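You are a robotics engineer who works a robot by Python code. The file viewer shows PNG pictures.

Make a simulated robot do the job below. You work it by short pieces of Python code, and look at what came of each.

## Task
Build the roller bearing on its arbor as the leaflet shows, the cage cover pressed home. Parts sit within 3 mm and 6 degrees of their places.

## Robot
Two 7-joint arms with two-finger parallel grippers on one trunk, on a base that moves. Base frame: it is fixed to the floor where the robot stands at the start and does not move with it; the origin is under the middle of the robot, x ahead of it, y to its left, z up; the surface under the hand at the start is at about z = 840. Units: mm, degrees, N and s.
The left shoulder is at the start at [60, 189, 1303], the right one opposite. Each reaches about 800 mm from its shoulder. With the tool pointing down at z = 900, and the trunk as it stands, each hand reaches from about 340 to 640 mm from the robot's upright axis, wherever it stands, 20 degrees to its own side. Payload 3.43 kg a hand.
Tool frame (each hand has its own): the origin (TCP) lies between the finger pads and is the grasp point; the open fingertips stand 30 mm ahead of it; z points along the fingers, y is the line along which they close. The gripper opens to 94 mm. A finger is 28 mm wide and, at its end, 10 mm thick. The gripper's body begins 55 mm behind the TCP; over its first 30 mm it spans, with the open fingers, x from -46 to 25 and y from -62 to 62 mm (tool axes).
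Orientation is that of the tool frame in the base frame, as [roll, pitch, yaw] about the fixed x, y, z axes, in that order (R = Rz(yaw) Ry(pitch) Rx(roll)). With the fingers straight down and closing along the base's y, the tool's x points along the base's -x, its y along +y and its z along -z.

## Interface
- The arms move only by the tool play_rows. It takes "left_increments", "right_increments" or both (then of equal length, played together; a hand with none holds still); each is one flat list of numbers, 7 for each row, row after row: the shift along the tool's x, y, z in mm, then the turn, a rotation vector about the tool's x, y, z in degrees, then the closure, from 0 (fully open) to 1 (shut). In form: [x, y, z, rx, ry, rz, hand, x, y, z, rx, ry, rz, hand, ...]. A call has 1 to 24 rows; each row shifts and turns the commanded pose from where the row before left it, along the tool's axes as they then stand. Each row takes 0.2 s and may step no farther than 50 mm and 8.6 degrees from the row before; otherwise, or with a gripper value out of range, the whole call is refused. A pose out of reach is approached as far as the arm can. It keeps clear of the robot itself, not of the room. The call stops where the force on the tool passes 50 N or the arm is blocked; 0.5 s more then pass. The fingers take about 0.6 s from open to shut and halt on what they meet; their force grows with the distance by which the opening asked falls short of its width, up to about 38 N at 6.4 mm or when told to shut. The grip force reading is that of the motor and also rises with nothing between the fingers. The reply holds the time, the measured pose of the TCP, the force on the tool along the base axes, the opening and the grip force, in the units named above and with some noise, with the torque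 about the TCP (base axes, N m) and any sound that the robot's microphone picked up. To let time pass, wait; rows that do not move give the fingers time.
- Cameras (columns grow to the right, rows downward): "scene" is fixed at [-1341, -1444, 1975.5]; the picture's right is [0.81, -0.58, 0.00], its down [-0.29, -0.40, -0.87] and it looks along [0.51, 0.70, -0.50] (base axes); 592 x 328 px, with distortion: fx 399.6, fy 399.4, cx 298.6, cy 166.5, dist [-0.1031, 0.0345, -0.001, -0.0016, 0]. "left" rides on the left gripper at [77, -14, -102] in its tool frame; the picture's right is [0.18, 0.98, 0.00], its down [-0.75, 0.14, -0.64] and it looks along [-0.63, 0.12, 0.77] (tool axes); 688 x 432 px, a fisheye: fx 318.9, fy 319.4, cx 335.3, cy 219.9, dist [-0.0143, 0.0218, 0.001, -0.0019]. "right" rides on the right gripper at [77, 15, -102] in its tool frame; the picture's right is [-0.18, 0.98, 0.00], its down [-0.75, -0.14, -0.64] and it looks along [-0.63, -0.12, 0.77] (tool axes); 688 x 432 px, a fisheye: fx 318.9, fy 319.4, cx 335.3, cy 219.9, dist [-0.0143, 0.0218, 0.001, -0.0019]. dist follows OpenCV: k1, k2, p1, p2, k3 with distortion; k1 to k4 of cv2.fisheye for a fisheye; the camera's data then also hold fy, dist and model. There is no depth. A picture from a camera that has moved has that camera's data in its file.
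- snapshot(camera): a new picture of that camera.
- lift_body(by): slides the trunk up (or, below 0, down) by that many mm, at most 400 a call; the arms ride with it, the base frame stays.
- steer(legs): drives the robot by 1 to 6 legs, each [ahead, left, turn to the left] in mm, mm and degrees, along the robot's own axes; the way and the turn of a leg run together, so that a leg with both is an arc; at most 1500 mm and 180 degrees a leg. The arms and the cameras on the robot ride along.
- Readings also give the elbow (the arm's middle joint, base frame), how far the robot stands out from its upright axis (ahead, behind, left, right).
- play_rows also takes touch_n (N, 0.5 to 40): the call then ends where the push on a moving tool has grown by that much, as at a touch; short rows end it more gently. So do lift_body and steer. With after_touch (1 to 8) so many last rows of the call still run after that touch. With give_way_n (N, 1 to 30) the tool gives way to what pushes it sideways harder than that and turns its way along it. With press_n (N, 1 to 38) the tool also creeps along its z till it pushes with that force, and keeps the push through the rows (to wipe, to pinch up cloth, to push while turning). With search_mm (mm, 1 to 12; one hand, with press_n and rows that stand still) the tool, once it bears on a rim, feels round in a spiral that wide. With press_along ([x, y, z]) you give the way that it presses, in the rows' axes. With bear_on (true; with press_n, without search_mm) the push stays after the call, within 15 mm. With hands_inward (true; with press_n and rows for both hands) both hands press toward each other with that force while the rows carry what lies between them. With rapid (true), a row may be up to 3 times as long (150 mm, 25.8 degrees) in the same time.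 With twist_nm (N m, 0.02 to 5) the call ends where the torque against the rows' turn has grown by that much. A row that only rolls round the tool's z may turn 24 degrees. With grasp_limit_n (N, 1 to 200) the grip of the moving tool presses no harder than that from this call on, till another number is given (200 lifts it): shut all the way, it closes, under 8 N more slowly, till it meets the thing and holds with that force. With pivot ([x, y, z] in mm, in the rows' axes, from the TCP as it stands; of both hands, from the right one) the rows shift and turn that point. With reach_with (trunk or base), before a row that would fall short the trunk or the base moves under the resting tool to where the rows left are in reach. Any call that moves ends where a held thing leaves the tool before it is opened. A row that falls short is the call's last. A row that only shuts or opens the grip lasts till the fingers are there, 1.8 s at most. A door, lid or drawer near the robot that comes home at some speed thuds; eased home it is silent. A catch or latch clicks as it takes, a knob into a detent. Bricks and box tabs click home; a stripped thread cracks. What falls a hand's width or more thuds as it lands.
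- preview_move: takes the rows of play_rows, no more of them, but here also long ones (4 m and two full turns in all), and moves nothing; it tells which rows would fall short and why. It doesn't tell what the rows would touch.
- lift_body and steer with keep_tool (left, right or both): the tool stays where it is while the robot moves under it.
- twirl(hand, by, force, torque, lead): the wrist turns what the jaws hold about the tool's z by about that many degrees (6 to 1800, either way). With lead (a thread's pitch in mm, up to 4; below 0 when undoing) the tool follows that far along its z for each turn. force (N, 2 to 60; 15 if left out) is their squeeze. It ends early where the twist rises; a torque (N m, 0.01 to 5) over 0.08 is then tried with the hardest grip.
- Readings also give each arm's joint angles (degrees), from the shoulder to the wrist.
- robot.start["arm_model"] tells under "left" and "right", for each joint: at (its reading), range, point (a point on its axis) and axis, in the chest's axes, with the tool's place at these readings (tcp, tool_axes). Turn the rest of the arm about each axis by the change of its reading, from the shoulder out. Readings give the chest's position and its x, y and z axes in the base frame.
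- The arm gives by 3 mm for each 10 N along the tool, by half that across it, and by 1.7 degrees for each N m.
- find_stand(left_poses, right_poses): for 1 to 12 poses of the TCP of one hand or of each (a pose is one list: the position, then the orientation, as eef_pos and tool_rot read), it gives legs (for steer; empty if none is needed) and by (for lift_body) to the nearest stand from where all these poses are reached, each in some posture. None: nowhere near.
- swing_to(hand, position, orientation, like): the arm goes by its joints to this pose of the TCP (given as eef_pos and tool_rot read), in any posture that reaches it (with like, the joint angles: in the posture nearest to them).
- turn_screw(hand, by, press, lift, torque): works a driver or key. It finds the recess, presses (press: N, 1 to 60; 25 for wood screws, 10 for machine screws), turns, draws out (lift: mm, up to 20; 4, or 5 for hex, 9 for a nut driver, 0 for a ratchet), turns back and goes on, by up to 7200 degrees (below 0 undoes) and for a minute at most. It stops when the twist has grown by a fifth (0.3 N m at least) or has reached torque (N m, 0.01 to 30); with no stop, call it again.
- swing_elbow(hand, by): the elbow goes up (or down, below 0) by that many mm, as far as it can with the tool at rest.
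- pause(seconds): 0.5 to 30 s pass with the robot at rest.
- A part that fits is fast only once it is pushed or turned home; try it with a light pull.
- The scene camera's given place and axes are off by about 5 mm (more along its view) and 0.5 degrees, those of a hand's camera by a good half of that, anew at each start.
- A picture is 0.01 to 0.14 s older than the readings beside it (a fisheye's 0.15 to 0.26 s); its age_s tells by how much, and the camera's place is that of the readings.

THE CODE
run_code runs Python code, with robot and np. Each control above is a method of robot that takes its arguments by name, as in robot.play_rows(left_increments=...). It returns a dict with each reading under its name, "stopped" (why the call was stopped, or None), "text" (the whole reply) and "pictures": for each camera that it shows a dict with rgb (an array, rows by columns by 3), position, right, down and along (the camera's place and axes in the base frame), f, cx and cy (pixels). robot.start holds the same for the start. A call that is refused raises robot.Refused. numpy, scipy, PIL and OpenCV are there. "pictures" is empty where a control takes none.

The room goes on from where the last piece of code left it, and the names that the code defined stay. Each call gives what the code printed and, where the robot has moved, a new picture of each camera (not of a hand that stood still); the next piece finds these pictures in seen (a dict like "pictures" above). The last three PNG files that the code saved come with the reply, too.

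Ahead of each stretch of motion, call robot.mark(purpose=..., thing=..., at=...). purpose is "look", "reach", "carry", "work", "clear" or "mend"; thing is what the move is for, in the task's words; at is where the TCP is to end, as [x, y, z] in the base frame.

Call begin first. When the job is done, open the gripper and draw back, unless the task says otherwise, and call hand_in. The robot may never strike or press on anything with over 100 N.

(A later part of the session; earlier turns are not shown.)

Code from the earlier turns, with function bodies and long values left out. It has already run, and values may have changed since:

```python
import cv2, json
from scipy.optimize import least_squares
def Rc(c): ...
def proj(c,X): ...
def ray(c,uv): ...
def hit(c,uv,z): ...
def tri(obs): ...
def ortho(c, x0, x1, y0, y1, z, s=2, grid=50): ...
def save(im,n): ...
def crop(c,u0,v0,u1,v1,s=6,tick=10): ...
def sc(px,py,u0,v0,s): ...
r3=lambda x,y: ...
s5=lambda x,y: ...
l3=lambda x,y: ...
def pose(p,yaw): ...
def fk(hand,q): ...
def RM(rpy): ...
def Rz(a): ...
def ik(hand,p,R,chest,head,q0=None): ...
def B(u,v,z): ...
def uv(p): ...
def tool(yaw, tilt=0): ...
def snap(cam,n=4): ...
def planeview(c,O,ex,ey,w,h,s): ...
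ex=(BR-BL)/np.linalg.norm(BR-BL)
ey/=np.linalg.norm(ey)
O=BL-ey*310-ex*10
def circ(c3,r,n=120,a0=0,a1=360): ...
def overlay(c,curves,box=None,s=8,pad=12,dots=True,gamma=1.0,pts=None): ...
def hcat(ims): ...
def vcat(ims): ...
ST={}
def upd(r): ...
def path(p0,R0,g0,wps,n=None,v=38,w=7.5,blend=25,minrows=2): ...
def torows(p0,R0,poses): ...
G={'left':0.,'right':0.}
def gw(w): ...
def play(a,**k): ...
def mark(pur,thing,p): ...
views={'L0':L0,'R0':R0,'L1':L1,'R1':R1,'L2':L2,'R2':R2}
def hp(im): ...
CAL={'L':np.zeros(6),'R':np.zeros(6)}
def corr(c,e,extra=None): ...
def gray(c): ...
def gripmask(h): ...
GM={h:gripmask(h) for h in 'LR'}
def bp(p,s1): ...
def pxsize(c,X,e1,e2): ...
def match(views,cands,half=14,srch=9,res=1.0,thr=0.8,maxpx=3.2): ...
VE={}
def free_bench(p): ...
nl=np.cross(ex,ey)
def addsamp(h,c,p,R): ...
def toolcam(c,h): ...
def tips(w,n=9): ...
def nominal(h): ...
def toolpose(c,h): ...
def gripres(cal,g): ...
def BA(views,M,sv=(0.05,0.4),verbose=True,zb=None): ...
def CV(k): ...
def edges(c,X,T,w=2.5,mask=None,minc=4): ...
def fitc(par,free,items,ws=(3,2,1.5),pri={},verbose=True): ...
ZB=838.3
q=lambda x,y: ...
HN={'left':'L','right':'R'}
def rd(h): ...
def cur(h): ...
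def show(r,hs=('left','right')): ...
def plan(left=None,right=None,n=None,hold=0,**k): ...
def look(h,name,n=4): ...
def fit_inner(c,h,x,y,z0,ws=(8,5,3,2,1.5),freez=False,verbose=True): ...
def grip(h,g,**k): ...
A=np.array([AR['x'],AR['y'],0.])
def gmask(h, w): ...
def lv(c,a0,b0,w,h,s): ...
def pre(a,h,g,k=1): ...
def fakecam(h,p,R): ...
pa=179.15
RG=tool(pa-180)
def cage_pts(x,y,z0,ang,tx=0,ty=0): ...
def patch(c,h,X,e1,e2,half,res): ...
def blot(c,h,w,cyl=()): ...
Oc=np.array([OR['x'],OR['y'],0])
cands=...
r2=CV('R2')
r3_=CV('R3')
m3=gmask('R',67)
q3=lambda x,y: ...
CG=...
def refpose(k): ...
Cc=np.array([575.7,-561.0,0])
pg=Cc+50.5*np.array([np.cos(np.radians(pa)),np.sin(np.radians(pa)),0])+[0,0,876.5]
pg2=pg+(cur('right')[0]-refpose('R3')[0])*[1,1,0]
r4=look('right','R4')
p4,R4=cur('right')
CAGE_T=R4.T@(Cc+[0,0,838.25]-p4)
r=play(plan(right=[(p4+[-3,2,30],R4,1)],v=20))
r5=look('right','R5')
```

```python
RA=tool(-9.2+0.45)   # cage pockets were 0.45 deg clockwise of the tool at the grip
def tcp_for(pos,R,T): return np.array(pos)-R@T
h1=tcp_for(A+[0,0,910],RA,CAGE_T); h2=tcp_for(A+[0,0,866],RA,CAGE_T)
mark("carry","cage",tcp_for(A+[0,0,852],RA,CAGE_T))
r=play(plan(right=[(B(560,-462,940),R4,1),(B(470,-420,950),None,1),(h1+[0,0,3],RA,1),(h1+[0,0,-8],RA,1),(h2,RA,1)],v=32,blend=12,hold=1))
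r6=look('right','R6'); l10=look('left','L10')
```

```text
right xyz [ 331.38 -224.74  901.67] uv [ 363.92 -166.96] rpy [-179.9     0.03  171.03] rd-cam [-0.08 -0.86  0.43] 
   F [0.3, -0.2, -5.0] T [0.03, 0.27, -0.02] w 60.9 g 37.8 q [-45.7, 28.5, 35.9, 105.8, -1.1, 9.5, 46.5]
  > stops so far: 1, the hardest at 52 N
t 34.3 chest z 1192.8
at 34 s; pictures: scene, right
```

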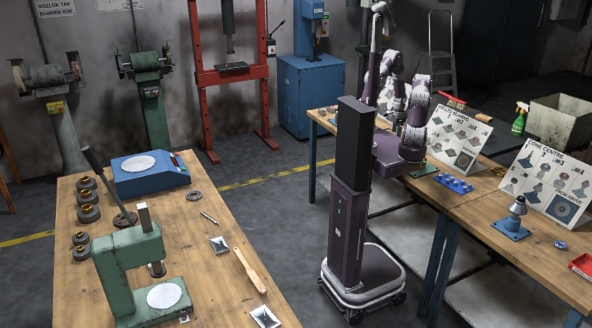

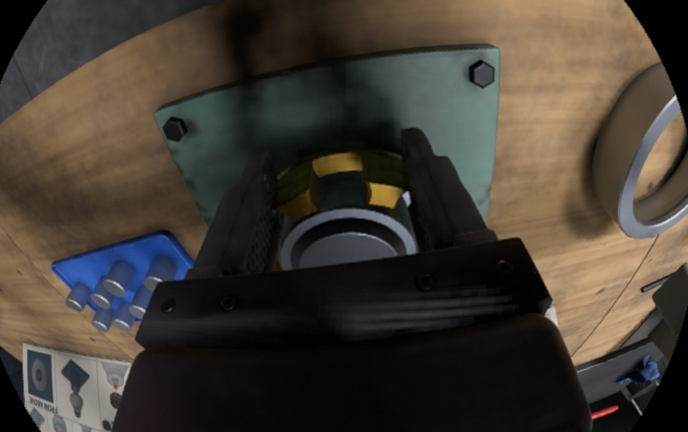

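```python
r6=look('right','R6',8); l10=look('left','L10',8)
p,R=cur('right'); cg=p+R@CAGE_T; print('cage pred',cg)
def gam(c,g=0.55):
    d=dict(c); d['rgb']=(255*(c['rgb']/255.)**g).astype(np.uint8); return d
m=gmask('R',61); g6=gam(r6)
Qi,cs=fitc(dict(x=A[0],y=A[1],zt=890.2,ri=31.05,ro=36.6,za=896.4,ra=26.4),['x','y'],[(g6,m,'ri','zt',-80,80),(g6,m,'ro','zt',-70,70)],ws=(5,3,2))
Qc,cs2=fitc(dict(x=cg[0],y=cg[1],zb=cg[2],zr=cg[2]+5.1,ri=45.16,ro=55.92),['x','y'],[(g6,m,'ri','zr',-40,40),(g6,m,'ro','zb',-40,40)],ws=(3,2))
save(overlay(g6,cs+cs2+[circ(A+[0,0,896.4],26.4,60),cage_pts(*cg,-9.2)],box=[265,135,430,280],s=7),'a.png')
save(overlay(l10,[circ(A+[0,0,890.2],36.6,60),circ(A+[0,0,858.3],44,60),circ(cg,55.9,60),cage_pts(*cg,-9.2)],box=[30,105,160,235],s=8),'b.png')
```

```text
cage pred [ 381.5  -233.21  864.39]
{'x': 379.1, 'y': -235.56, 'zt': 890.2, 'ri': 31.05, 'ro': 36.6, 'za': 896.4, 'ra': 26.4}
  n,med,mad [(52, -0.09, 0.2), (45, 0.23, 0.3)]
{'x': 380.91, 'y': -233.47, 'zb': 864.39, 'zr': 869.49, 'ri': 45.16, 'ro': 55.92}
  n,med,mad [(11, -0.12, 0.25), (21, 0.08, 0.21)]
at 34 s; pictures: a.png, b.png
```

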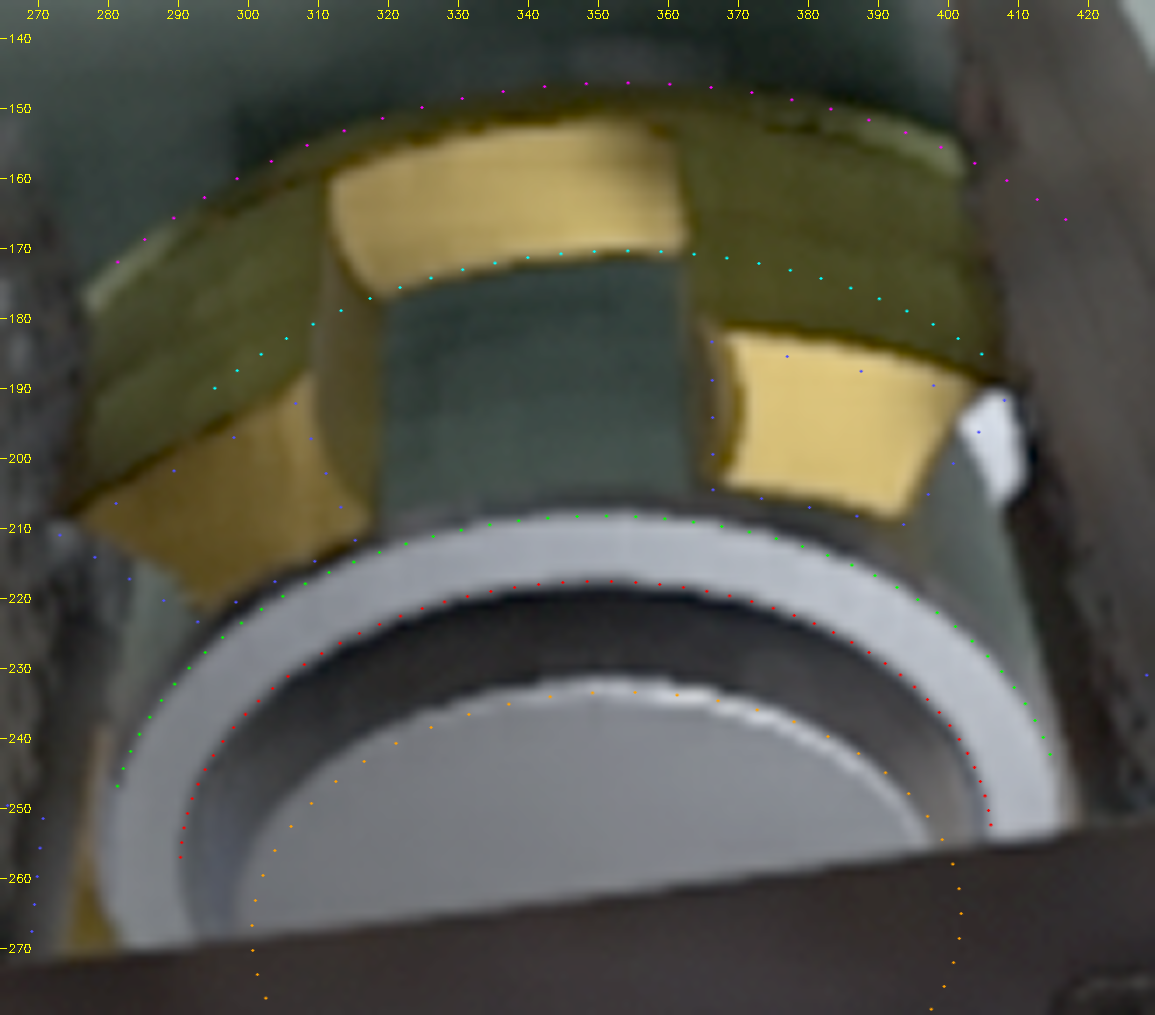

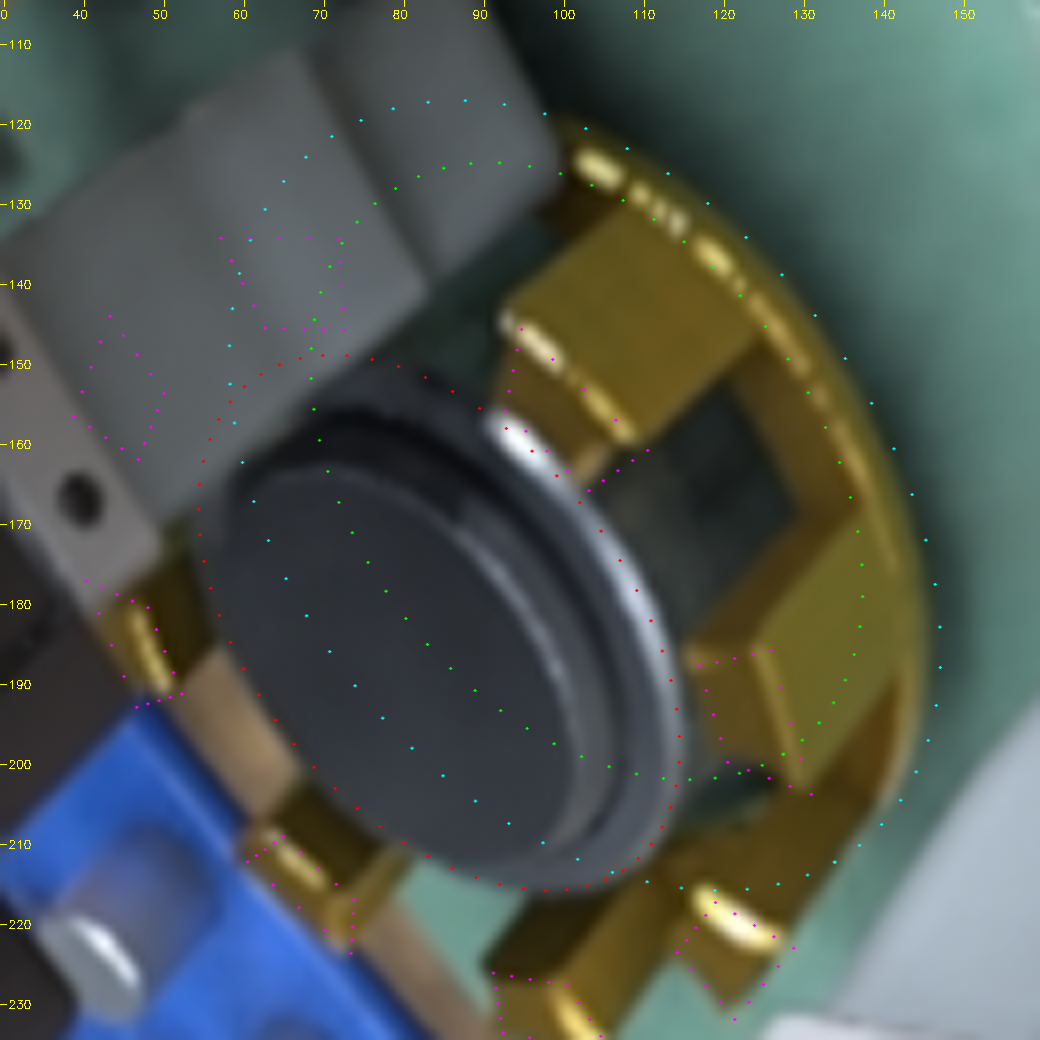

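```python
p,R=cur('right'); d=np.array([-1.8,-1.9,0]); tgt=p+d+[0,0,-15]
mark("carry","cage",tgt+[0,0,2.7])
r=play(plan(right=[(p+d+[0,0,-2],RA,1),(tgt,RA,1)],v=2.5,blend=1),touch_n=8)
p,R=cur('right'); print('cage bottom',p+R@CAGE_T)
```

```text
STOPPED: stopped in row 9 (right hand): the force on the tool changed by as much as was asked; the commanded pose now lies on the row's line, as far along as the tool got
right xyz [ 329.29 -226.4   889.71] uv [ 362.14 -168.94] rpy [-179.89    0.21  171.04] rd-cam [ 0.91 -0.2   0.39] 
   F [0.3, 0.9, -3.9] T [0.06, 0.24, 0.06] w 60.9 g 38.3 q [-45.6, 30.4, 36.9, 105.0, -1.6, 7.6, 46.9]
  > stops so far: 1, the hardest at 52 N
  > stopped in row 9 (right hand): the force on the tool changed by as much as was asked; the commanded pose now lies on the row's line, as far along as the tool got
t 36.9 chest z 1192.7
cage bottom [ 379.52 -234.88  852.59]
at 37 s; pictures: scene, right
```

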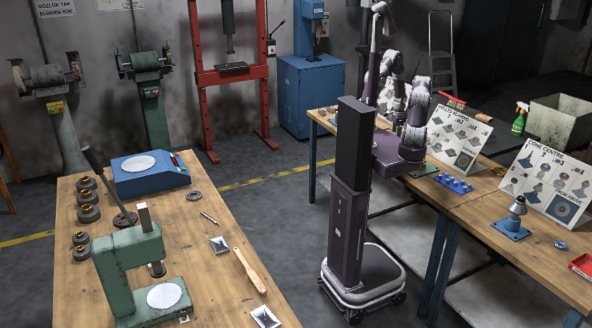

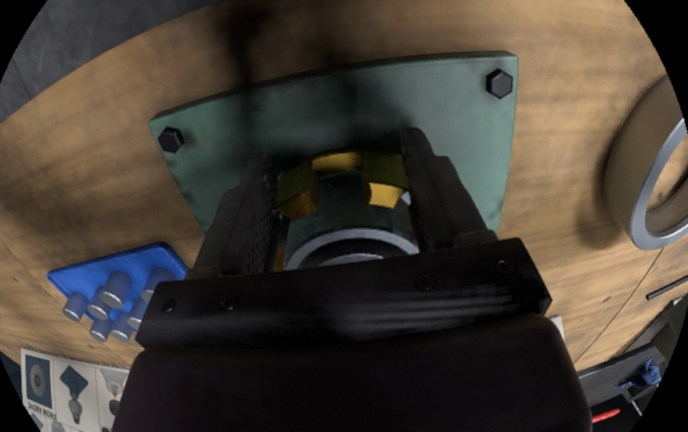

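```python
l0,l1,r0,r1=[CV(k) for k in('L0','L1','R0','R1')]
tl1=[(578,190),(562,336),(385,171),(395,297),(258,226),(246,360),(82,238),(118,362)]
ROL=[]
ims=[]
for t in tl1:
    x=hit(l1,sc(*t,130,75,5),867)
    its=[]
    for cc,h in((l0,'L'),(l1,'L'),(r0,'R'),(r1,'R')):
        its+=[(cc,GM[h],'rt','zt',100,260),(cc,GM[h],'r','zb',-60,60)]
    Pq,cs=fitc(dict(x=x[0],y=x[1],zt=867,rt=10.3,r=11,zb=841),['x','y','zt','rt','r','zb'],its,ws=(2.5,2,1.5),pri={'rt':0.7,'r':0.7,'zb':2},verbose=False)
    print({k:round(float(v),2) for k,v in Pq.items()},uv(np.array([Pq['x'],Pq['y'],0]))[:2]); ROL.append(Pq)
def rolcurves(ROL): return [np.concatenate([circ([q['x'],q['y'],q['zt']],q['rt'],16) for q in ROL]),np.concatenate([circ([q['x'],q['y'],q['zb']],q['r'],16) for q in ROL])]
save(vcat([hcat([overlay(cc,rolcurves(ROL),s=5) for cc in(l1,r0)]),hcat([overlay(cc,rolcurves(ROL),s=5) for cc in(l0,r1,CV('L9'))])]),'a.png')
r7=look('right','R7',8)
save(overlay(gam(r7,.7),rolcurves(ROL),s=7),'b.png')
```

```text
{'x': 385.22, 'y': -399.05, 'zt': 867.92, 'rt': 11.08, 'r': 11.59, 'zb': 842.55} [ 445.8 -330. ]
{'x': 427.7, 'y': -407.75, 'zt': 867.75, 'rt': 10.98, 'r': 11.8, 'zb': 842.63} [ 489.13 -331.57]
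{'x': 376.71, 'y': -452.07, 'zt': 867.95, 'rt': 11.37, 'r': 11.37, 'zb': 842.16} [ 446.16 -383.7 ]
{'x': 414.75, 'y': -454.85, 'zt': 867.84, 'rt': 11.12, 'r': 11.16, 'zb': 842.22} [ 484.14 -380.16]
{'x': 389.17, 'y': -493.91, 'zt': 868.03, 'rt': 11.32, 'r': 11.29, 'zb': 842.48} [ 465.35 -422.91]
{'x': 431.21, 'y': -507.34, 'zt': 868.13, 'rt': 11.01, 'r': 11.27, 'zb': 842.68} [ 509.03 -429.22]
{'x': 388.08, 'y': -553.1, 'zt': 866.45, 'rt': 12.04, 'r': 10.92, 'zb': 841.44} [ 474.05 -481.46]
{'x': 429.81, 'y': -552.49, 'zt': 866.73, 'rt': 11.95, 'r': 11.17, 'zb': 842.11} [ 515.1  -473.98]
at 37 s; pictures: a.png, b.png
```

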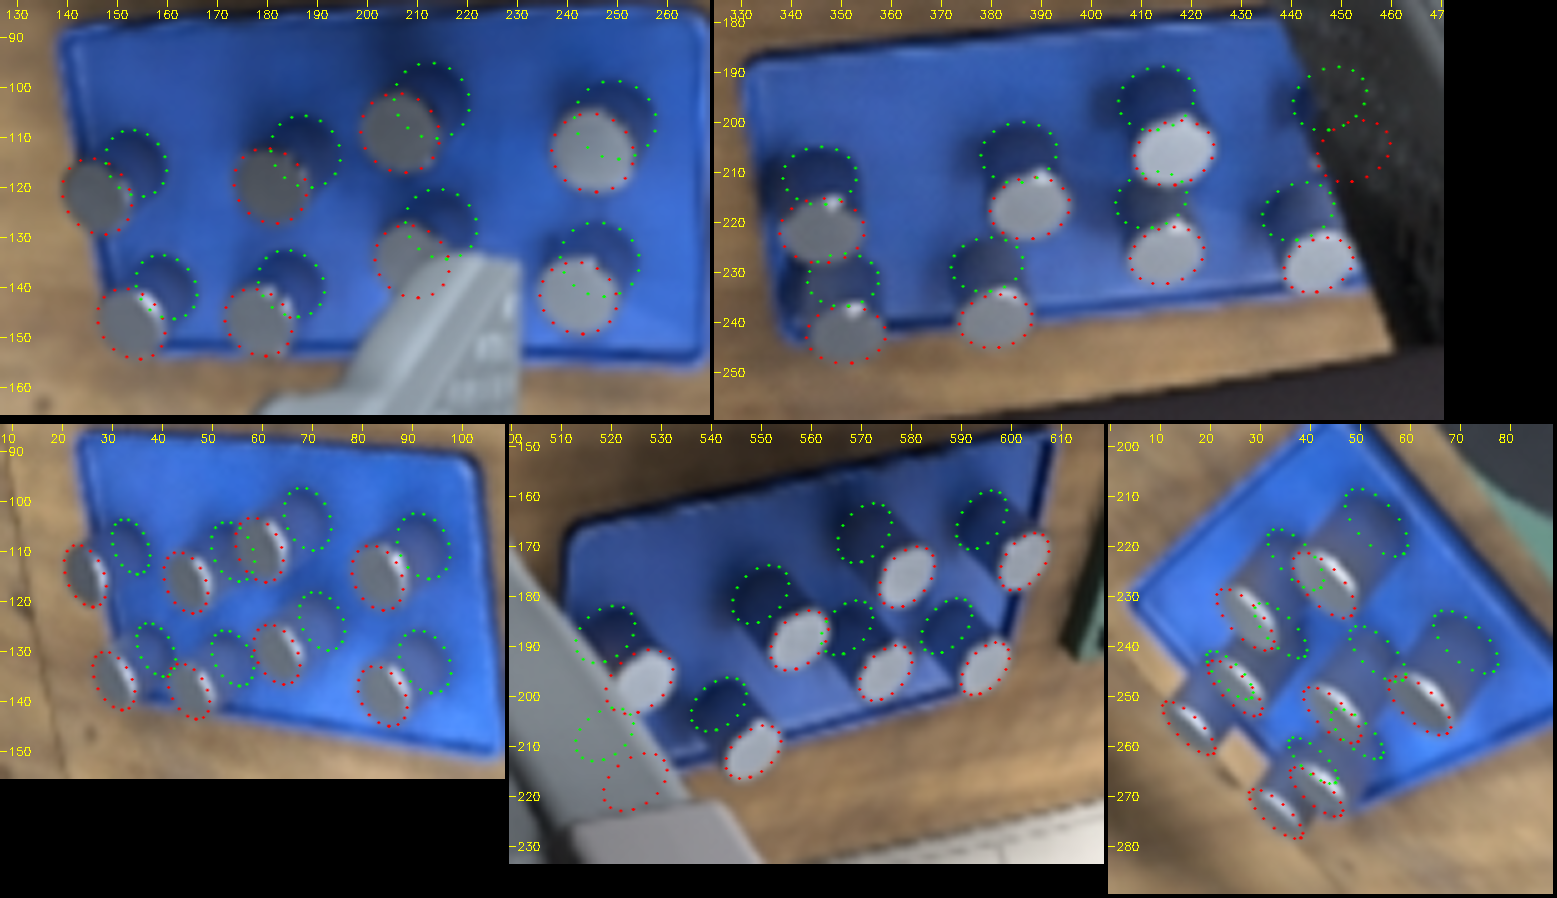

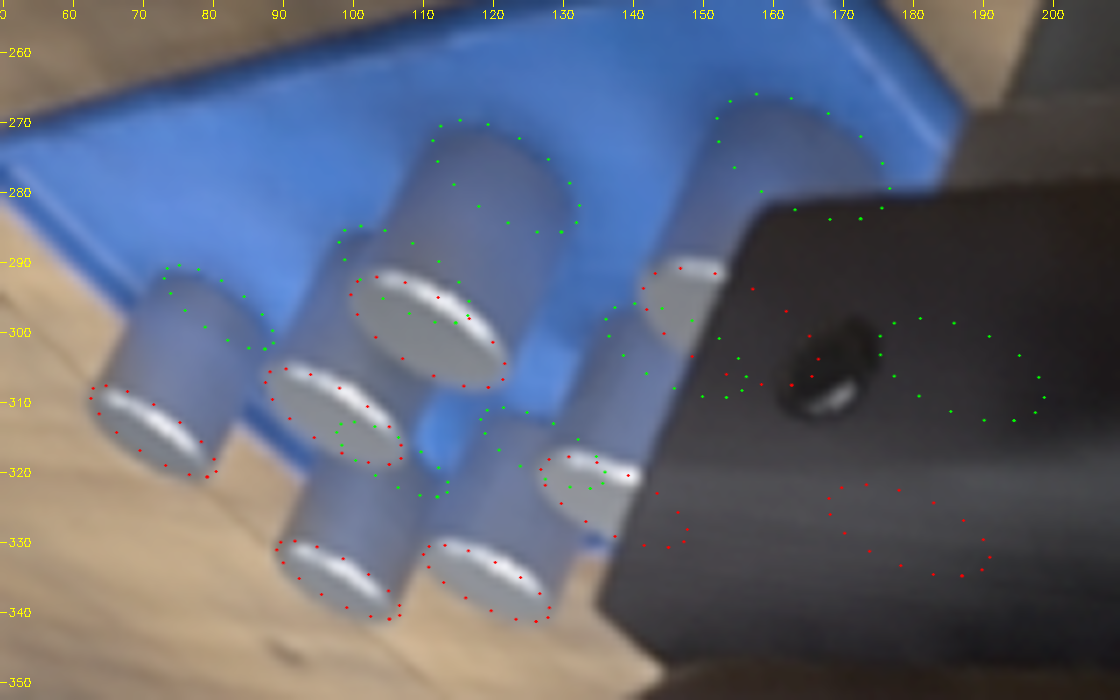

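```python
import itertools
RP=np.array([[q['x'],q['y']] for q in ROL]); RP[6]=[388.6,-553.6]; RP[7]=[430.2,-553.0]
PL=-9.2
# (pocket angle rel. plate, tool yaw rel. plate, side: +1 camera inside)
POCK=[(-45,-45,1),(135,-45,-1),(0,0,1),(180,0,-1),(45,45,1),(225,45,-1),(90,90,1),(270,90,-1)]
OFF=3.5
def clearance(i,others,yaw,side,w=31):
    R=tool(yaw); t=np.r_[RP[i],0]-R[:,0]*side*OFF; best=99
    for j in others:
        d=R.T@(np.r_[RP[j],0]-t); dx=max(abs(d[0])-14,0); ay=abs(d[1]); dy=max(w/2-ay,ay-(w/2+10),0)
        best=min(best,np.hypot(dx,dy)-11.5)
    return best
from functools import lru_cache
@lru_cache(None)
def solve(rem,k):
    if k==8: return 0,()
    pk,yw,sd=POCK[k]; prev=0 if k==0 else POCK[k-1][1]; best=(1e9,())
    for i in rem:
        o=tuple(j for j in rem if j!=i); sub=solve(o,k+1)
        for y in range(-75,121,5):
            cl=clearance(i,o,PL+y,sd)
            if cl<5: continue
            cost=(abs(y-prev)+abs(y-yw))+0.2*abs(y-yw)-1.5*min(cl,10)+sub[0]
            if cost<best[0]: best=(cost,((i,y,round(cl,1)),)+sub[1])
    return best
ORDER=solve(tuple(range(8)),0)[1]; print(ORDER)
ch=np.array(ST['chest position'])
for (i,y,cl),(pk,yw,sd) in zip(ORDER,POCK):
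    print(ik('right',np.r_[RP[i],891],tool(PL+y),ch,-9.3), ik('right',A+53.5*Rz(PL+pk)[:,0]+[0,0,915],tool(PL+yw),ch,-9.3))
```

```text
((4, -35, np.float64(8.8)), (0, -45, np.float64(10.2)), (1, 0, np.float64(11.6)), (2, 0, np.float64(18.6)), (3, 45, np.float64(16.1)), (6, 45, np.float64(12.1)), (5, 90, np.float64(24.4)), (7, 90, 99))
(array([  6.,  34.,  32., 105.,   1.,   9.,  28.]), np.float64(0.0)) (array([-31.,  34.,  28., 101.,   0.,  17.,  75.]), np.float64(0.0))
(array([-11.,  33.,  32., 109.,   1.,   6.,  55.]), np.float64(0.0)) (array([-48.,  33.,  29., 103.,   0.,  15.,  93.]), np.float64(0.0))
(array([ -9.,  37.,  30., 100.,   0.,  13.,   9.]), np.float64(0.0)) (array([-34.,  39.,  25.,  95.,   0.,  22.,  34.]), np.float64(0.0))
(array([ -1.,  32.,  33., 110.,   1.,   5.,  -0.]), np.float64(0.0)) (array([-46.,  28.,  32., 110.,   1.,   9.,  45.]), np.float64(0.0))
(array([ -1.,  35.,  31., 102.,   0.,  11., -44.]), np.float64(0.0)) (array([-40.,  40.,  24.,  93.,   0.,  24.,  -5.]), np.float64(0.0))
(array([ 16.,  36.,  31., 101.,   0.,  12., -61.]), np.float64(0.0)) (array([-38.,  27.,  34., 113.,   1.,   7.,  -8.]), np.float64(0.0))
(array([  6.,  39.,  28.,  97.,   0.,  16., -97.]), np.float64(0.0)) (array([-46.,  37.,  26.,  96.,   0.,  21., -45.]), np.float64(0.0))
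(array([  13.,   41.,   27.,   94.,    0.,   18., -104.]), np.float64(0.0)) (array([-32.,  29.,  32., 108.,   0.,  11., -59.]), np.float64(0.0))
at 37 s; pictures: none, as the robot has not moved
```

```python
WOPEN=32; ZT=868.0; DEP=6.5
def pick_pose(k,xy=None):
    i,y,_=ORDER[k]; sd=POCK[k][2]; R=tool(PL+y)
    return np.r_[RP[i] if xy is None else xy,ZT-DEP+30]-R[:,0]*sd*OFF*-1*-1,R
pk,Rk=pick_pose(0); print(pk,RP[ORDER[0][0]], Rk.T@(np.r_[RP[ORDER[0][0]],0]-pk))
p,R=cur('right')
mark("clear","cage",p+[0,0,48])
G['right']=gw(67)
a=pre(plan(right=[(p+[0,0,36],R,gw(67)),(p+[2,-8,50],R,gw(67)),(pk+[-8,25,42],Rk,gw(WOPEN)),(pk+[0,0,24],Rk,gw(WOPEN)),(pk+[0,0,12],Rk,gw(WOPEN))],v=34,blend=8,hold=1),'right',gw(67),1)
mark("reach","roller",pk)
r=play(a)
r8=look('right','R8',6); l11=look('left','L11',6)
```

```text
[ 391.68 -496.35  891.5 ] [ 389.17 -493.91] [  3.5  -0.  891.5]
right xyz [ 392.9  -495.07  900.82] uv [ 469.22 -423.44] rpy [179.83  -0.25 135.89] rd-cam [-0.7  -0.13 -0.52] 
   F [0.0, -0.1, -0.6] T [0.03, -0.01, 0.0] w 32.2 g 0.0 q [5.8, 30.0, 35.1, 103.4, 1.0, 11.5, 28.0]
  > stops so far: 1, the hardest at 52 N
t 40.5 chest z 1193.6
at 41 s; pictures: scene, right
```

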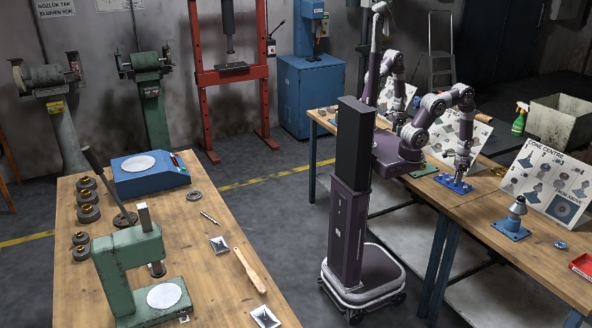

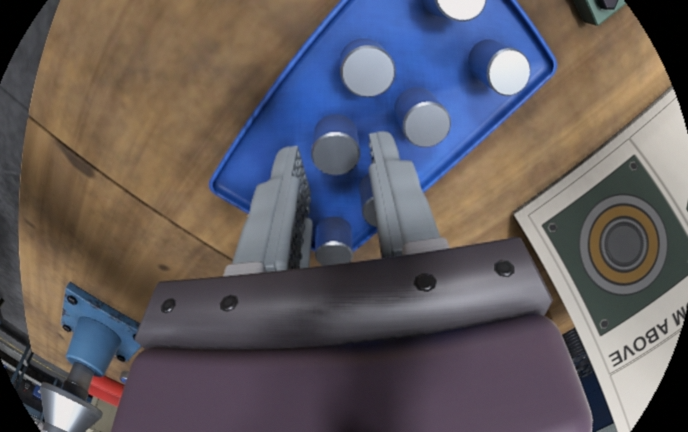

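```python
def fit_roller(c,m,xy,zt,free=('x','y'),ws=(5,3,2,1.5),verbose=True,rt=11.0):
    return fitc(dict(x=xy[0],y=xy[1],zt=zt,rt=rt,r=11.5,zb=zt-26),list(free),[(c,m,'rt','zt',95,265),(c,m,'r','zb',-65,65)],ws=ws,verbose=verbose)
m=gmask('R',32); cs=[]
for i in(4,2,3,1):
    Pq,c_=fit_roller(r8,m,RP[i],868,free=('x','y','rt','zb'),ws=(4,3,2,1.5)); cs+=c_; print(RP[i])
save(overlay(r8,cs,box=[290,20,550,190],s=5),'a.png')
save(overlay(l11,[circ(A+[0,0,890.2],36.6,60),circ(A+[0,0,858.3],44,60),circ(A+[0,0,852.1],55.9,60),cage_pts(A[0],A[1],852.1,-9.2)],box=[35,100,165,230],s=8),'b.png')
```

```text
{'x': 388.97, 'y': -491.96, 'zt': 868.0, 'rt': 11.87, 'r': 11.5, 'zb': 843.61}
  n,med,mad [(57, -0.01, 0.12), (36, -0.0, 0.11)]
[ 389.17 -493.91]
{'x': 376.98, 'y': -450.88, 'zt': 868.0, 'rt': 11.02, 'r': 11.5, 'zb': 839.44}
  n,med,mad [(57, 0.0, 0.07), (42, 0.05, 0.15)]
[ 376.71 -452.07]
{'x': 414.82, 'y': -453.85, 'zt': 868.0, 'rt': 10.95, 'r': 11.5, 'zb': 841.95}
  n,med,mad [(50, -0.02, 0.08), (38, 0.04, 0.15)]
[ 414.75 -454.85]
{'x': 427.5, 'y': -406.93, 'zt': 868.0, 'rt': 10.94, 'r': 11.5, 'zb': 842.01}
  n,med,mad [(57, -0.01, 0.06), (35, -0.01, 0.08)]
[ 427.7  -407.75]
at 41 s; pictures: a.png, b.png
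```

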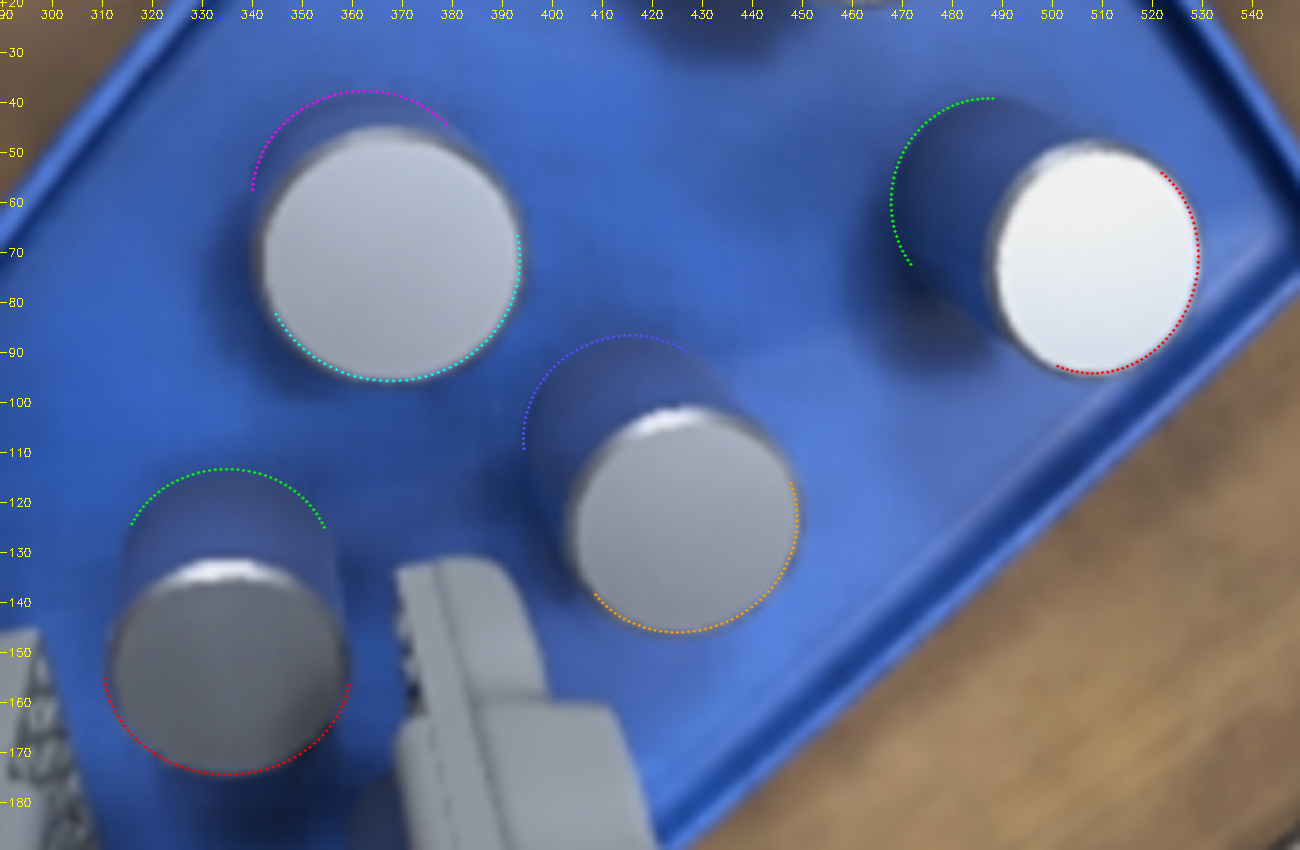

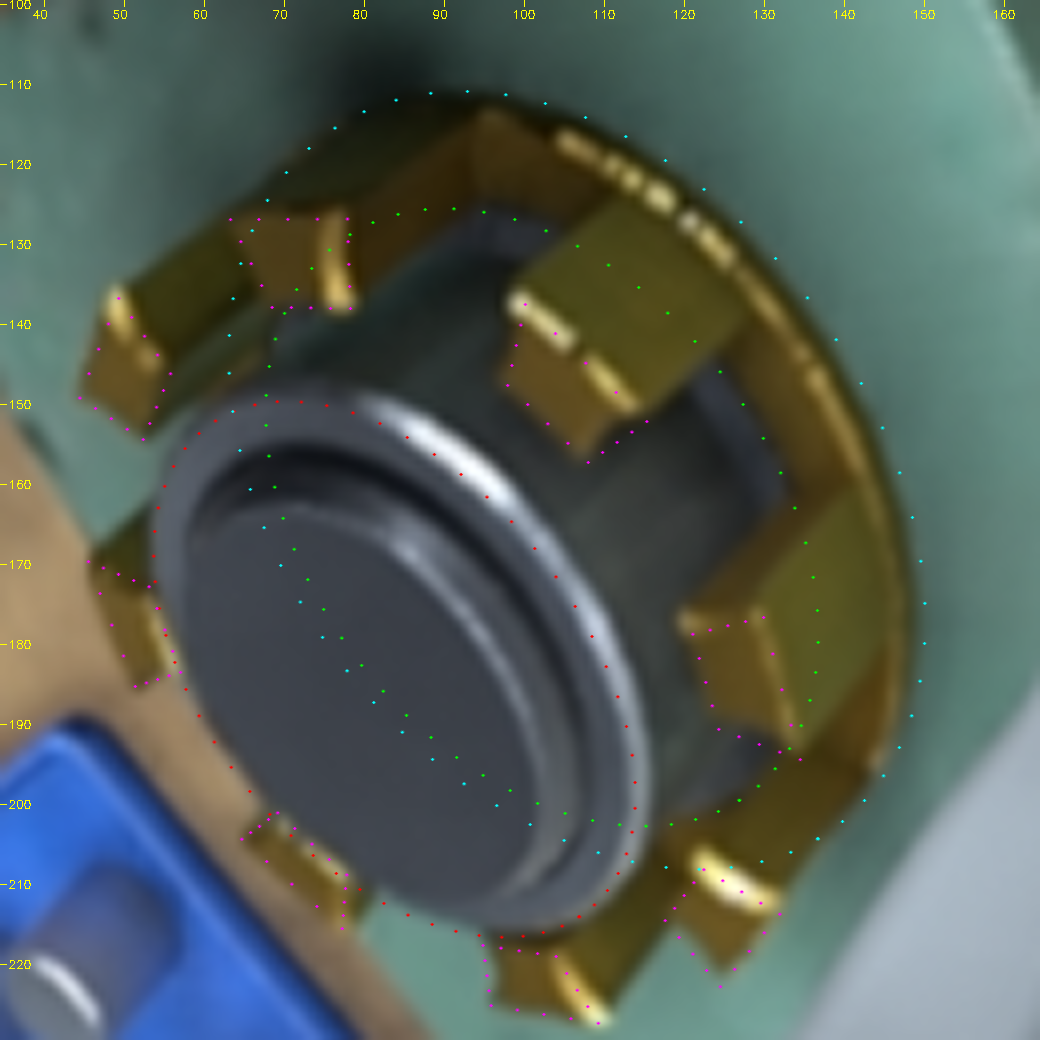

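```python
def fit_roller(c,m,xy,zt,free=('x','y'),ws=(5,3,2,1.5),verbose=True):
    return fitc(dict(x=xy[0],y=xy[1],zt=zt-0.8,r=11.9,zb=zt-25.2),list(free),[(c,m,'r','zt',95,265),(c,m,'r','zb',-65,65)],ws=ws,verbose=verbose)
Pq,cs=fit_roller(r8,m,[389,-492.3],868,ws=(2.5,2,1.5))
xy=np.array([Pq['x'],Pq['y']])
pk,Rk=pick_pose(0,xy)
mark("reach","roller",pk)
a=plan(right=[(pk,Rk,gw(WOPEN))],n=3); a['right_increments']+=[0,0,0,0,0,0,gw(20.5)]
r=play(a)
r9=look('right','R9',6)
p,R=cur('right')
Pq,cs=fit_roller(r9,gmask('R',24),xy,868,ws=(3,2,1.5))
print('in tool',R.T@(np.array([Pq['x'],Pq['y'],868])-p))
save(overlay(r9,cs,box=[280,100,410,215],s=8),'a.png')
```

```text
{'x': 389.38, 'y': -492.44, 'zt': 867.2, 'r': 11.9, 'zb': 842.8}
  n,med,mad [(57, -0.18, 0.21), (36, -0.22, 0.24)]
right xyz [ 393.53 -495.85  892.87] uv [ 469.97 -424.1 ] rpy [179.93   0.14 135.94] rd-cam [-1.23 -1.55  1.23] 
   F [0.6, 0.5, -0.2] T [-0.01, 0.04, -0.02] w 23.3 g 14.8 q [5.8, 31.2, 35.7, 102.7, 0.0, 10.1, 29.0]
  > stops so far: 1, the hardest at 52 N
t 42.5 chest z 1193.6
{'x': 390.16, 'y': -494.66, 'zt': 867.2, 'r': 11.9, 'zb': 842.8}
  n,med,mad [(14, -0.05, 0.35), (14, 0.05, 0.28)]
in tool [ 3.3  -1.52 24.86]
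at 43 s; pictures: scene, right, a.png
```

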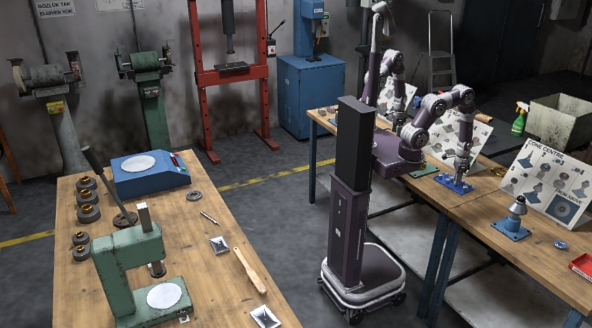

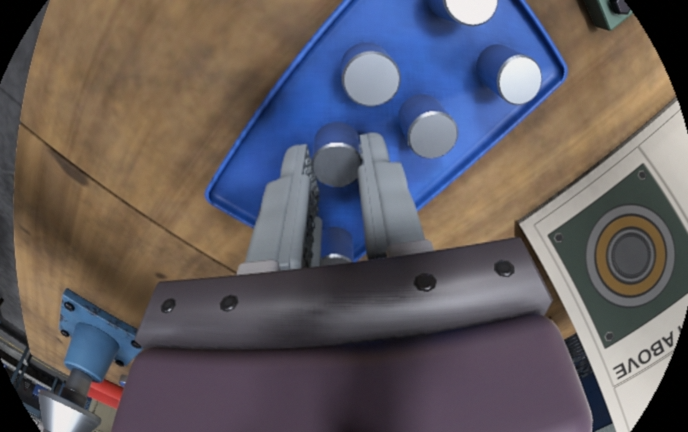

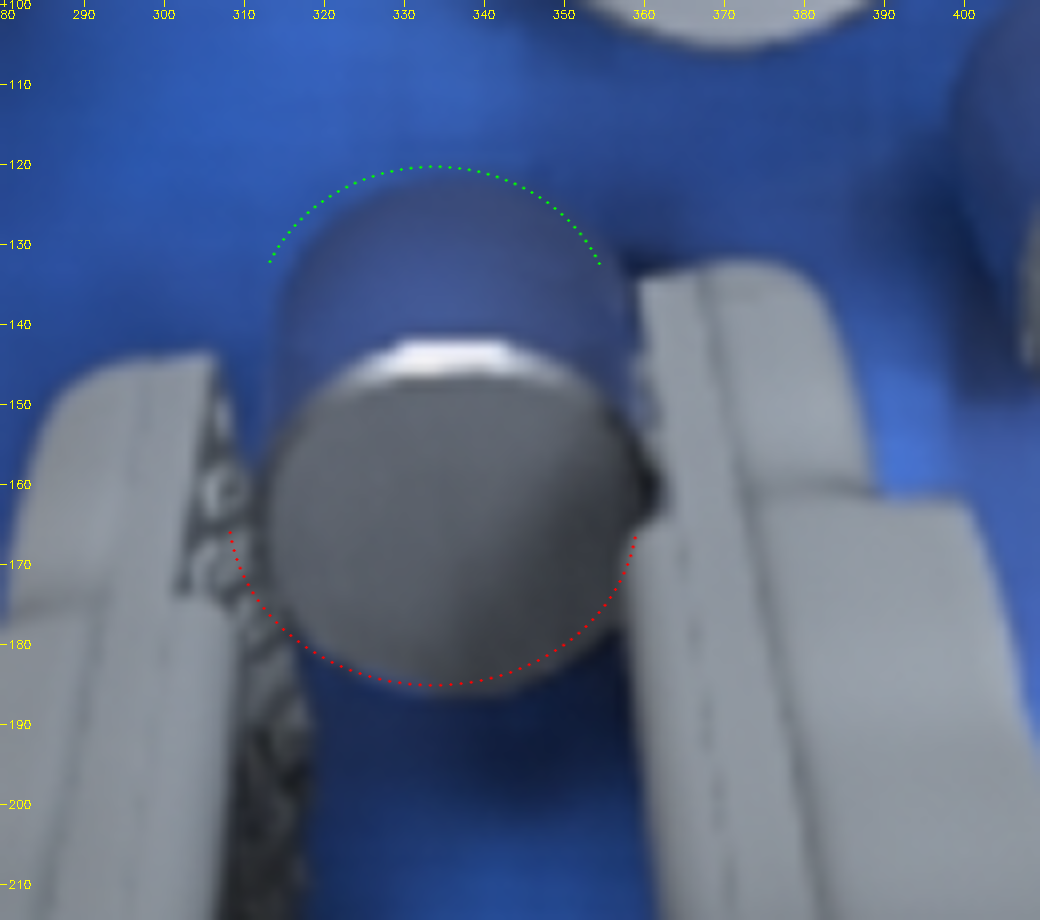

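```python
for c,w in((r8,32),(r9,24)):
    for i in(2,3,1):
        Pq,c_=fit_roller(c,gmask('R',w),RP[i],868,ws=(4,3,2,1.5),verbose=False); print(i,round(Pq['x'],2),round(Pq['y'],2),end=' | ')
    print()
VB={k:views[k] for k in('L0','R0','L1','R1','L2','R2','L4','L7','L8','L9','R3','R4','R5','R6','R7','R8','R9')}
for k in('R4','R5','R6','R7'):
    pp,RR=toolpose(views[k],'R'); cg=pp+RR@CAGE_T; views[k]['mask']=blot(CV(k),'R',61,[(cg,60,cg[2],cg[2]+35)])
views['R8']['mask']=gmask('R',32);views['R9']['mask']=gmask('R',24)
M=match(VB,cands,srch=6); print(len(M))
cal,ve,xx=BA(VB,M,sv=(0.12,0.8)); CAL.update(cal);VE.update(ve)
```

```text
2 376.34 -450.97 | 3 414.52 -454.41 | 1 427.4 -407.5 | 
2 378.59 -452.34 | 3 417.16 -455.45 | 1 429.93 -408.09 | 
585
L [ 0.05  0.13 -0.22  4.94 -2.31 -2.59] sd [0.07 0.06 0.05 0.18 0.38 0.72]
R [-0.24  0.18 -0.12 -1.73  0.81  1.1 ] sd [0.06 0.05 0.05 0.18 0.38 0.7 ]
bench [-2.41  0.04  0.07] 0.736636463077685 leaf [0.29 0.04 1.15] bolt 1.850599421619649e-18 plate -0.4824994203792428 stand [-0.21 -0.27  0.04] grip [-1.05  2.29 -2.98 -0.55 -0.45 -0.04  0.14]
[-0.43  0.15  0.31  0.38 -0.31 -0.07 -0.11 -0.45  0.27  0.13  0.64  0.25  0.29 -0.23  0.06 -0.3   0.21  0.01 -0.52 -0.14  0.14 -0.26 -0.06  0.28  0.38  0.18
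  0.95  0.26  0.29  0.11  0.07  0.16 -0.21  0.11 -0.15 -0.03 -0.65 -0.08  0.72]
L0 194 med 0.09 [-0.15  0.05  0.09 -0.46 -0.28 -0.03]
R0 166 med 0.08 [-0.06  0.09  0.05  0.34 -0.19 -0.23]
L1 292 med 0.12 [ 0.03 -0.04  0.02  0.34 -1.38 -0.74]
R1 206 med 0.09 [ 0.07 -0.04 -0.13  0.74 -0.47 -1.32]
L2 78 med 0.05 [-0.01  0.    0.07  0.92 -0.05 -0.72]
R2 130 med 0.08 [-0.06  0.02  0.02  0.02 -0.21 -0.48]
L4 62 med 0.05 [-0.02 -0.04  0.08 -0.31 -0.29  0.66]
L7 47 med 0.08 [ 0.11 -0.05  0.01 -0.4   0.42  1.12]
L8 36 med 0.06 [-0.03 -0.03  0.06  0.75  0.99  0.01]
L9 93 med 0.07 [-0.04 -0.03 -0.33  0.12  0.72 -0.2 ]
R3 88 med 0.07 [ 0.    0.04  0.02 -0.58  0.22  0.24]
R4 57 med 0.1 [-0.01  0.02 -0.05  0.18  0.03  0.61]
R5 85 med 0.07 [-0.05  0.01  0.05  0.45 -0.25  0.04]
R6 82 med 0.1 [ 0.01 -0.09 -0.03 -0.6   1.21  1.11]
R7 75 med 0.11 [ 0.04  0.03  0.04 -0.04 -0.58  0.06]
R8 126 med 0.11 [-0.07 -0.    0.03 -0.04 -0.73  0.95]
R9 118 med 0.14 [-0.02  0.01  0.01 -1.42  0.55 -1.  ]
at 43 s; pictures: none, as the robot has not moved
```

```python
cal,ve,xx=BA(VB,M,sv=(0.12,0.8),zb=838.3,verbose=False); CAL.update(cal);VE.update(ve)
print(CAL,xx[12:19],xx[29])
ZB=840+xx[12]; ZP=852+xx[29]
n2=nl+xx[16]/100*ex+xx[17]/100*ey; D2=n2@(O+200*ex+200*ey)+xx[15]
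def onplane(X,t):
    if t=='l': return X+n2*(D2-n2@X)/(n2@n2)
    return np.r_[X[:2],ZB if t=='b' else ZP]
cands=[(onplane(X,t),e1,e2,t) for X,e1,e2,t in cands]
REF={k:CV(k) for k in VB}
for k in REF: REF[k]['g']=gray(views[k])
HALF,SR=14,5
RPATCH=[]
for X,e1,e2,t in cands:
    ps=[]
    for k,c in REF.items():
        if (X-c['position'])@c['along']<30: continue
        pp,ok=patch(c,k[0],X,e1,e2,HALF+3,1.0); z=pxsize(c,X,e1,e2)
        if ok.all() and z<2.5: ps.append((z,pp))
    ps.sort(key=lambda a:a[0]); RPATCH.append(ps[:3])
def localize(name,mask=None,verbose=True):
    c0=views[name]; h=name[0]
    if mask is not None: c0['mask']=mask
    c=corr(c0,CAL[h]); c['g']=gray(c0); Xs=[];qs=[]
    for (X,e1,e2,t),ps in zip(cands,RPATCH):
        if not ps or (X-c['position'])@c['along']<30: continue
        q=proj(c,X)
        if not(0<q[0]<687 and 0<q[1]<431): continue
        pp,ok=patch(c,h,X,e1,e2,HALF+SR+3,1.0); z=pxsize(c,X,e1,e2)
        if not ok[SR:-SR,SR:-SR].all() or z>2.5: continue
        best=None
        for z2,T0 in ps:
            s1=max(z,z2)*0.7; T=bp(T0,s1)[3:-3,3:-3]; I=bp(pp,s1)[3:-3,3:-3]
            gx,gy=np.gradient(T); ev=np.linalg.eigvalsh(np.array([[np.sum(gx*gx),np.sum(gx*gy)],[np.sum(gx*gy),np.sum(gy*gy)]]))
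            if ev[0]<0.15*ev[1]: continue
            m=cv2.matchTemplate(I,T,cv2.TM_CCOEFF_NORMED); j,i=np.unravel_index(m.argmax(),m.shape)
            if m[j,i]<0.75 or min(i,j)<1 or max(i,j)>=2*SR: continue
            g=np.array([m[j,i+1]-m[j,i-1],m[j+1,i]-m[j-1,i]])/2; hxy=(m[j+1,i+1]+m[j-1,i-1]-m[j+1,i-1]-m[j-1,i+1])/4
            d=-np.linalg.solve(np.array([[m[j,i+1]+m[j,i-1]-2*m[j,i],hxy],[hxy,m[j+1,i]+m[j-1,i]-2*m[j,i]]]),g)
            if abs(d).max()<=1 and (best is None or m[j,i]>best[0]): best=(m[j,i],d+[i-SR,j-SR])
        if best: Xs.append(X); qs.append(proj(c,X+best[1][0]*e1+best[1][1]*e2))
    Xs=np.array(Xs).reshape(-1,3);qs=np.array(qs).reshape(-1,2)
    def f(e):
        r=(proj(corr(c0,CAL[h],e),Xs)-qs).ravel()/0.5; return np.r_[np.sign(r)*np.sqrt(np.log1p(r*r)),e/np.array([.1,.1,.12,.9,.9,.9])]
    s=least_squares(f,np.zeros(6)); VE[name]=s.x; sd=np.sqrt(np.diag(np.linalg.inv(s.jac.T@s.jac)))
    if verbose: print('loc',name,len(Xs),s.x,'sd',sd[3:],'med',round(float(np.median(np.linalg.norm(proj(CV(name),Xs)-qs,axis=1))),2) if len(Xs) else None)
    return CV(name)
FIX={}
_cur0=cur
def cur(h):
    c=robot.snapshot(camera=h)['pictures'][h]
    if h in FIX and np.allclose(FIX[h][0],c['position']): return FIX[h][1]
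    return toolpose(c,HN[h])
def see(h,name,cyl=(),n=6,verbose=True):
    views[name]=snap(h,n); c=localize(name,blot(CV(name),HN[h],ST[h+'_width'],cyl),verbose)
    FIX[h]=(views[name]['position'].copy(),refpose(name)); return c
r9=see('right','R10'); r8=CV('R8')
for c,w in((r8,32),(r9,24)):
    for i in(2,3,1):
        Pq,c_=fit_roller(c,gmask('R',w),RP[i],868,ws=(4,3,2,1.5),verbose=False); print(i,round(Pq['x'],2),round(Pq['y'],2),end=' | ')
    print()
print(cur('right')[0],pk,refpose('R8')[0])
l11=see('left','L11',[(Oc,75,838,878)])
AR,cs=fitc(dict(x=A[0],y=A[1],zt=896.4,r=29,rt=26.4,zp=ZP),['x','y','zt','r','rt'],[it for k in('L0','L1','R0','R1','L2','L4') for it in((CV(k),GM[k[0]],'r','zp',-70,70),(CV(k),GM[k[0]],'rt','zt',110,250))],ws=(2,1.5))
```

```text
{'L': array([ 0.05,  0.13, -0.22,  4.95, -2.09, -3.1 ]), 'R': array([-0.24,  0.17, -0.12, -1.73,  1.04,  0.59])} [-1.81  0.03  0.05 -0.12  0.04  1.15 -0.  ] 0.11761985048921991
loc R10 101 [ 0.    0.02  0.01 -1.44  0.43 -0.98] sd [0.22 0.11 0.11] med 0.18
2 377.06 -451.78 | 3 415.11 -455.68 | 1 427.93 -408.5 | 
2 376.84 -452.28 | 3 415.43 -455.19 | 1 428.02 -408.57 | 
[ 392.06 -495.41  891.87] [ 391.89 -494.88  891.5 ] [ 392.86 -495.94  901.9 ]
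loc L11 133 [-0.04 -0.02  0.13 -0.38 -0.99  0.01] sd [0.2  0.26 0.14] med 0.16
{'x': 379.83, 'y': -234.92, 'zt': 896.06, 'r': 29.02, 'rt': 26.65, 'zp': 852.12}
  n,med,mad [(47, -0.02, 0.08), (47, 0.24, 0.24), (47, 0.01, 0.12), (47, -0.33, 0.33), (47, -0.14, 0.14), (47, 0.57, 0.57), (47, 0.04, 0.08), (16, -0.0, 0.08), (46, 0.01, 0.17), (47, -0.03, 0.07), (40, -0.03, 0.06), (47, -0.1, 0.1)]
at 43 s; pictures: none, as the robot has not moved
```

```python
A=np.array([AR['x'],AR['y'],0.])
def inhand(c,xy0,zt):
    Pq,cs=fitc(dict(x=xy0[0],y=xy0[1],zt=zt-0.8,r=11.9,zb=zt-25.2),['x','y'],[(c,None,'r','zt',125,235),(c,None,'r','zb',-55,55)],ws=(4,3,2,1.5),verbose=False)
    return np.array([Pq['x'],Pq['y'],zt]),cs
p,R=cur('right'); X,cs=inhand(r9,(p+R@[3.5,0,0])[:2],868); RT=R.T@(X-p); print('roller top in tool',RT)
CAGE=dict(x=A[0],y=A[1],ang=PL)
def pocket(k,rad=50.2): return np.array([CAGE['x'],CAGE['y'],0])+rad*Rz(CAGE['ang']+POCK[k][0])[:,0]
def carry(k,RT):
    p,R=cur('right'); Rt=tool(CAGE['ang']+POCK[k][1]); hv=pocket(k,51.5)+[0,0,888.5+26]-Rt@RT
    mark("carry","roller",hv-[0,0,24])
    d=(hv-p)*[1,1,0]; d/=np.linalg.norm(d)
    top=953 if POCK[k][0] in(0,45,90,135,180) else 948
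    return play(plan(right=[(p+[0,0,34],R,None),(np.r_[(p+d*35)[:2],top],None,None),(np.r_[hv[:2],top+2],Rt,None),(hv,Rt,None)],v=36,blend=10,hold=1))
r=carry(0,RT)
def cyl_asm(): return [(A,66,852,897)]
rh=see('right','Rh0',cyl_asm())
p,R=cur('right'); print(p+R@RT,pocket(0))
save(overlay(rh,[cage_pts(A[0],A[1],ZP,PL),circ(A+[0,0,890.2],36.6,60),circ(A+[0,0,890.2],31.05,60),circ(p+R@RT,11,30)],box=[200,0,480,220],s=5,gamma=0.8),'a.png')
```

```text
roller top in tool [ 2.66 -0.14 23.87]
right xyz [ 412.39 -277.78  940.7 ] uv [ 452.59 -205.91] rpy [-179.91    0.13  125.74] rd-cam [ 2.31 -1.22  1.3 ] 
   F [-0.1, -0.5, -0.4] T [-0.02, 0.03, 0.02] w 23.3 g 14.9 q [-30.9, 28.2, 30.3, 100.0, -0.7, 21.5, 76.4]
  > stops so far: 1, the hardest at 52 N
t 44.7 chest z 1192.4
loc Rh0 82 [-0.17  0.01  0.15  0.38 -0.85  1.02] sd [0.28 0.2  0.16] med 0.18
[ 411.27 -276.92  918.06] [ 409.2  -275.63    0.  ]
at 45 s; pictures: scene, right, a.png
```

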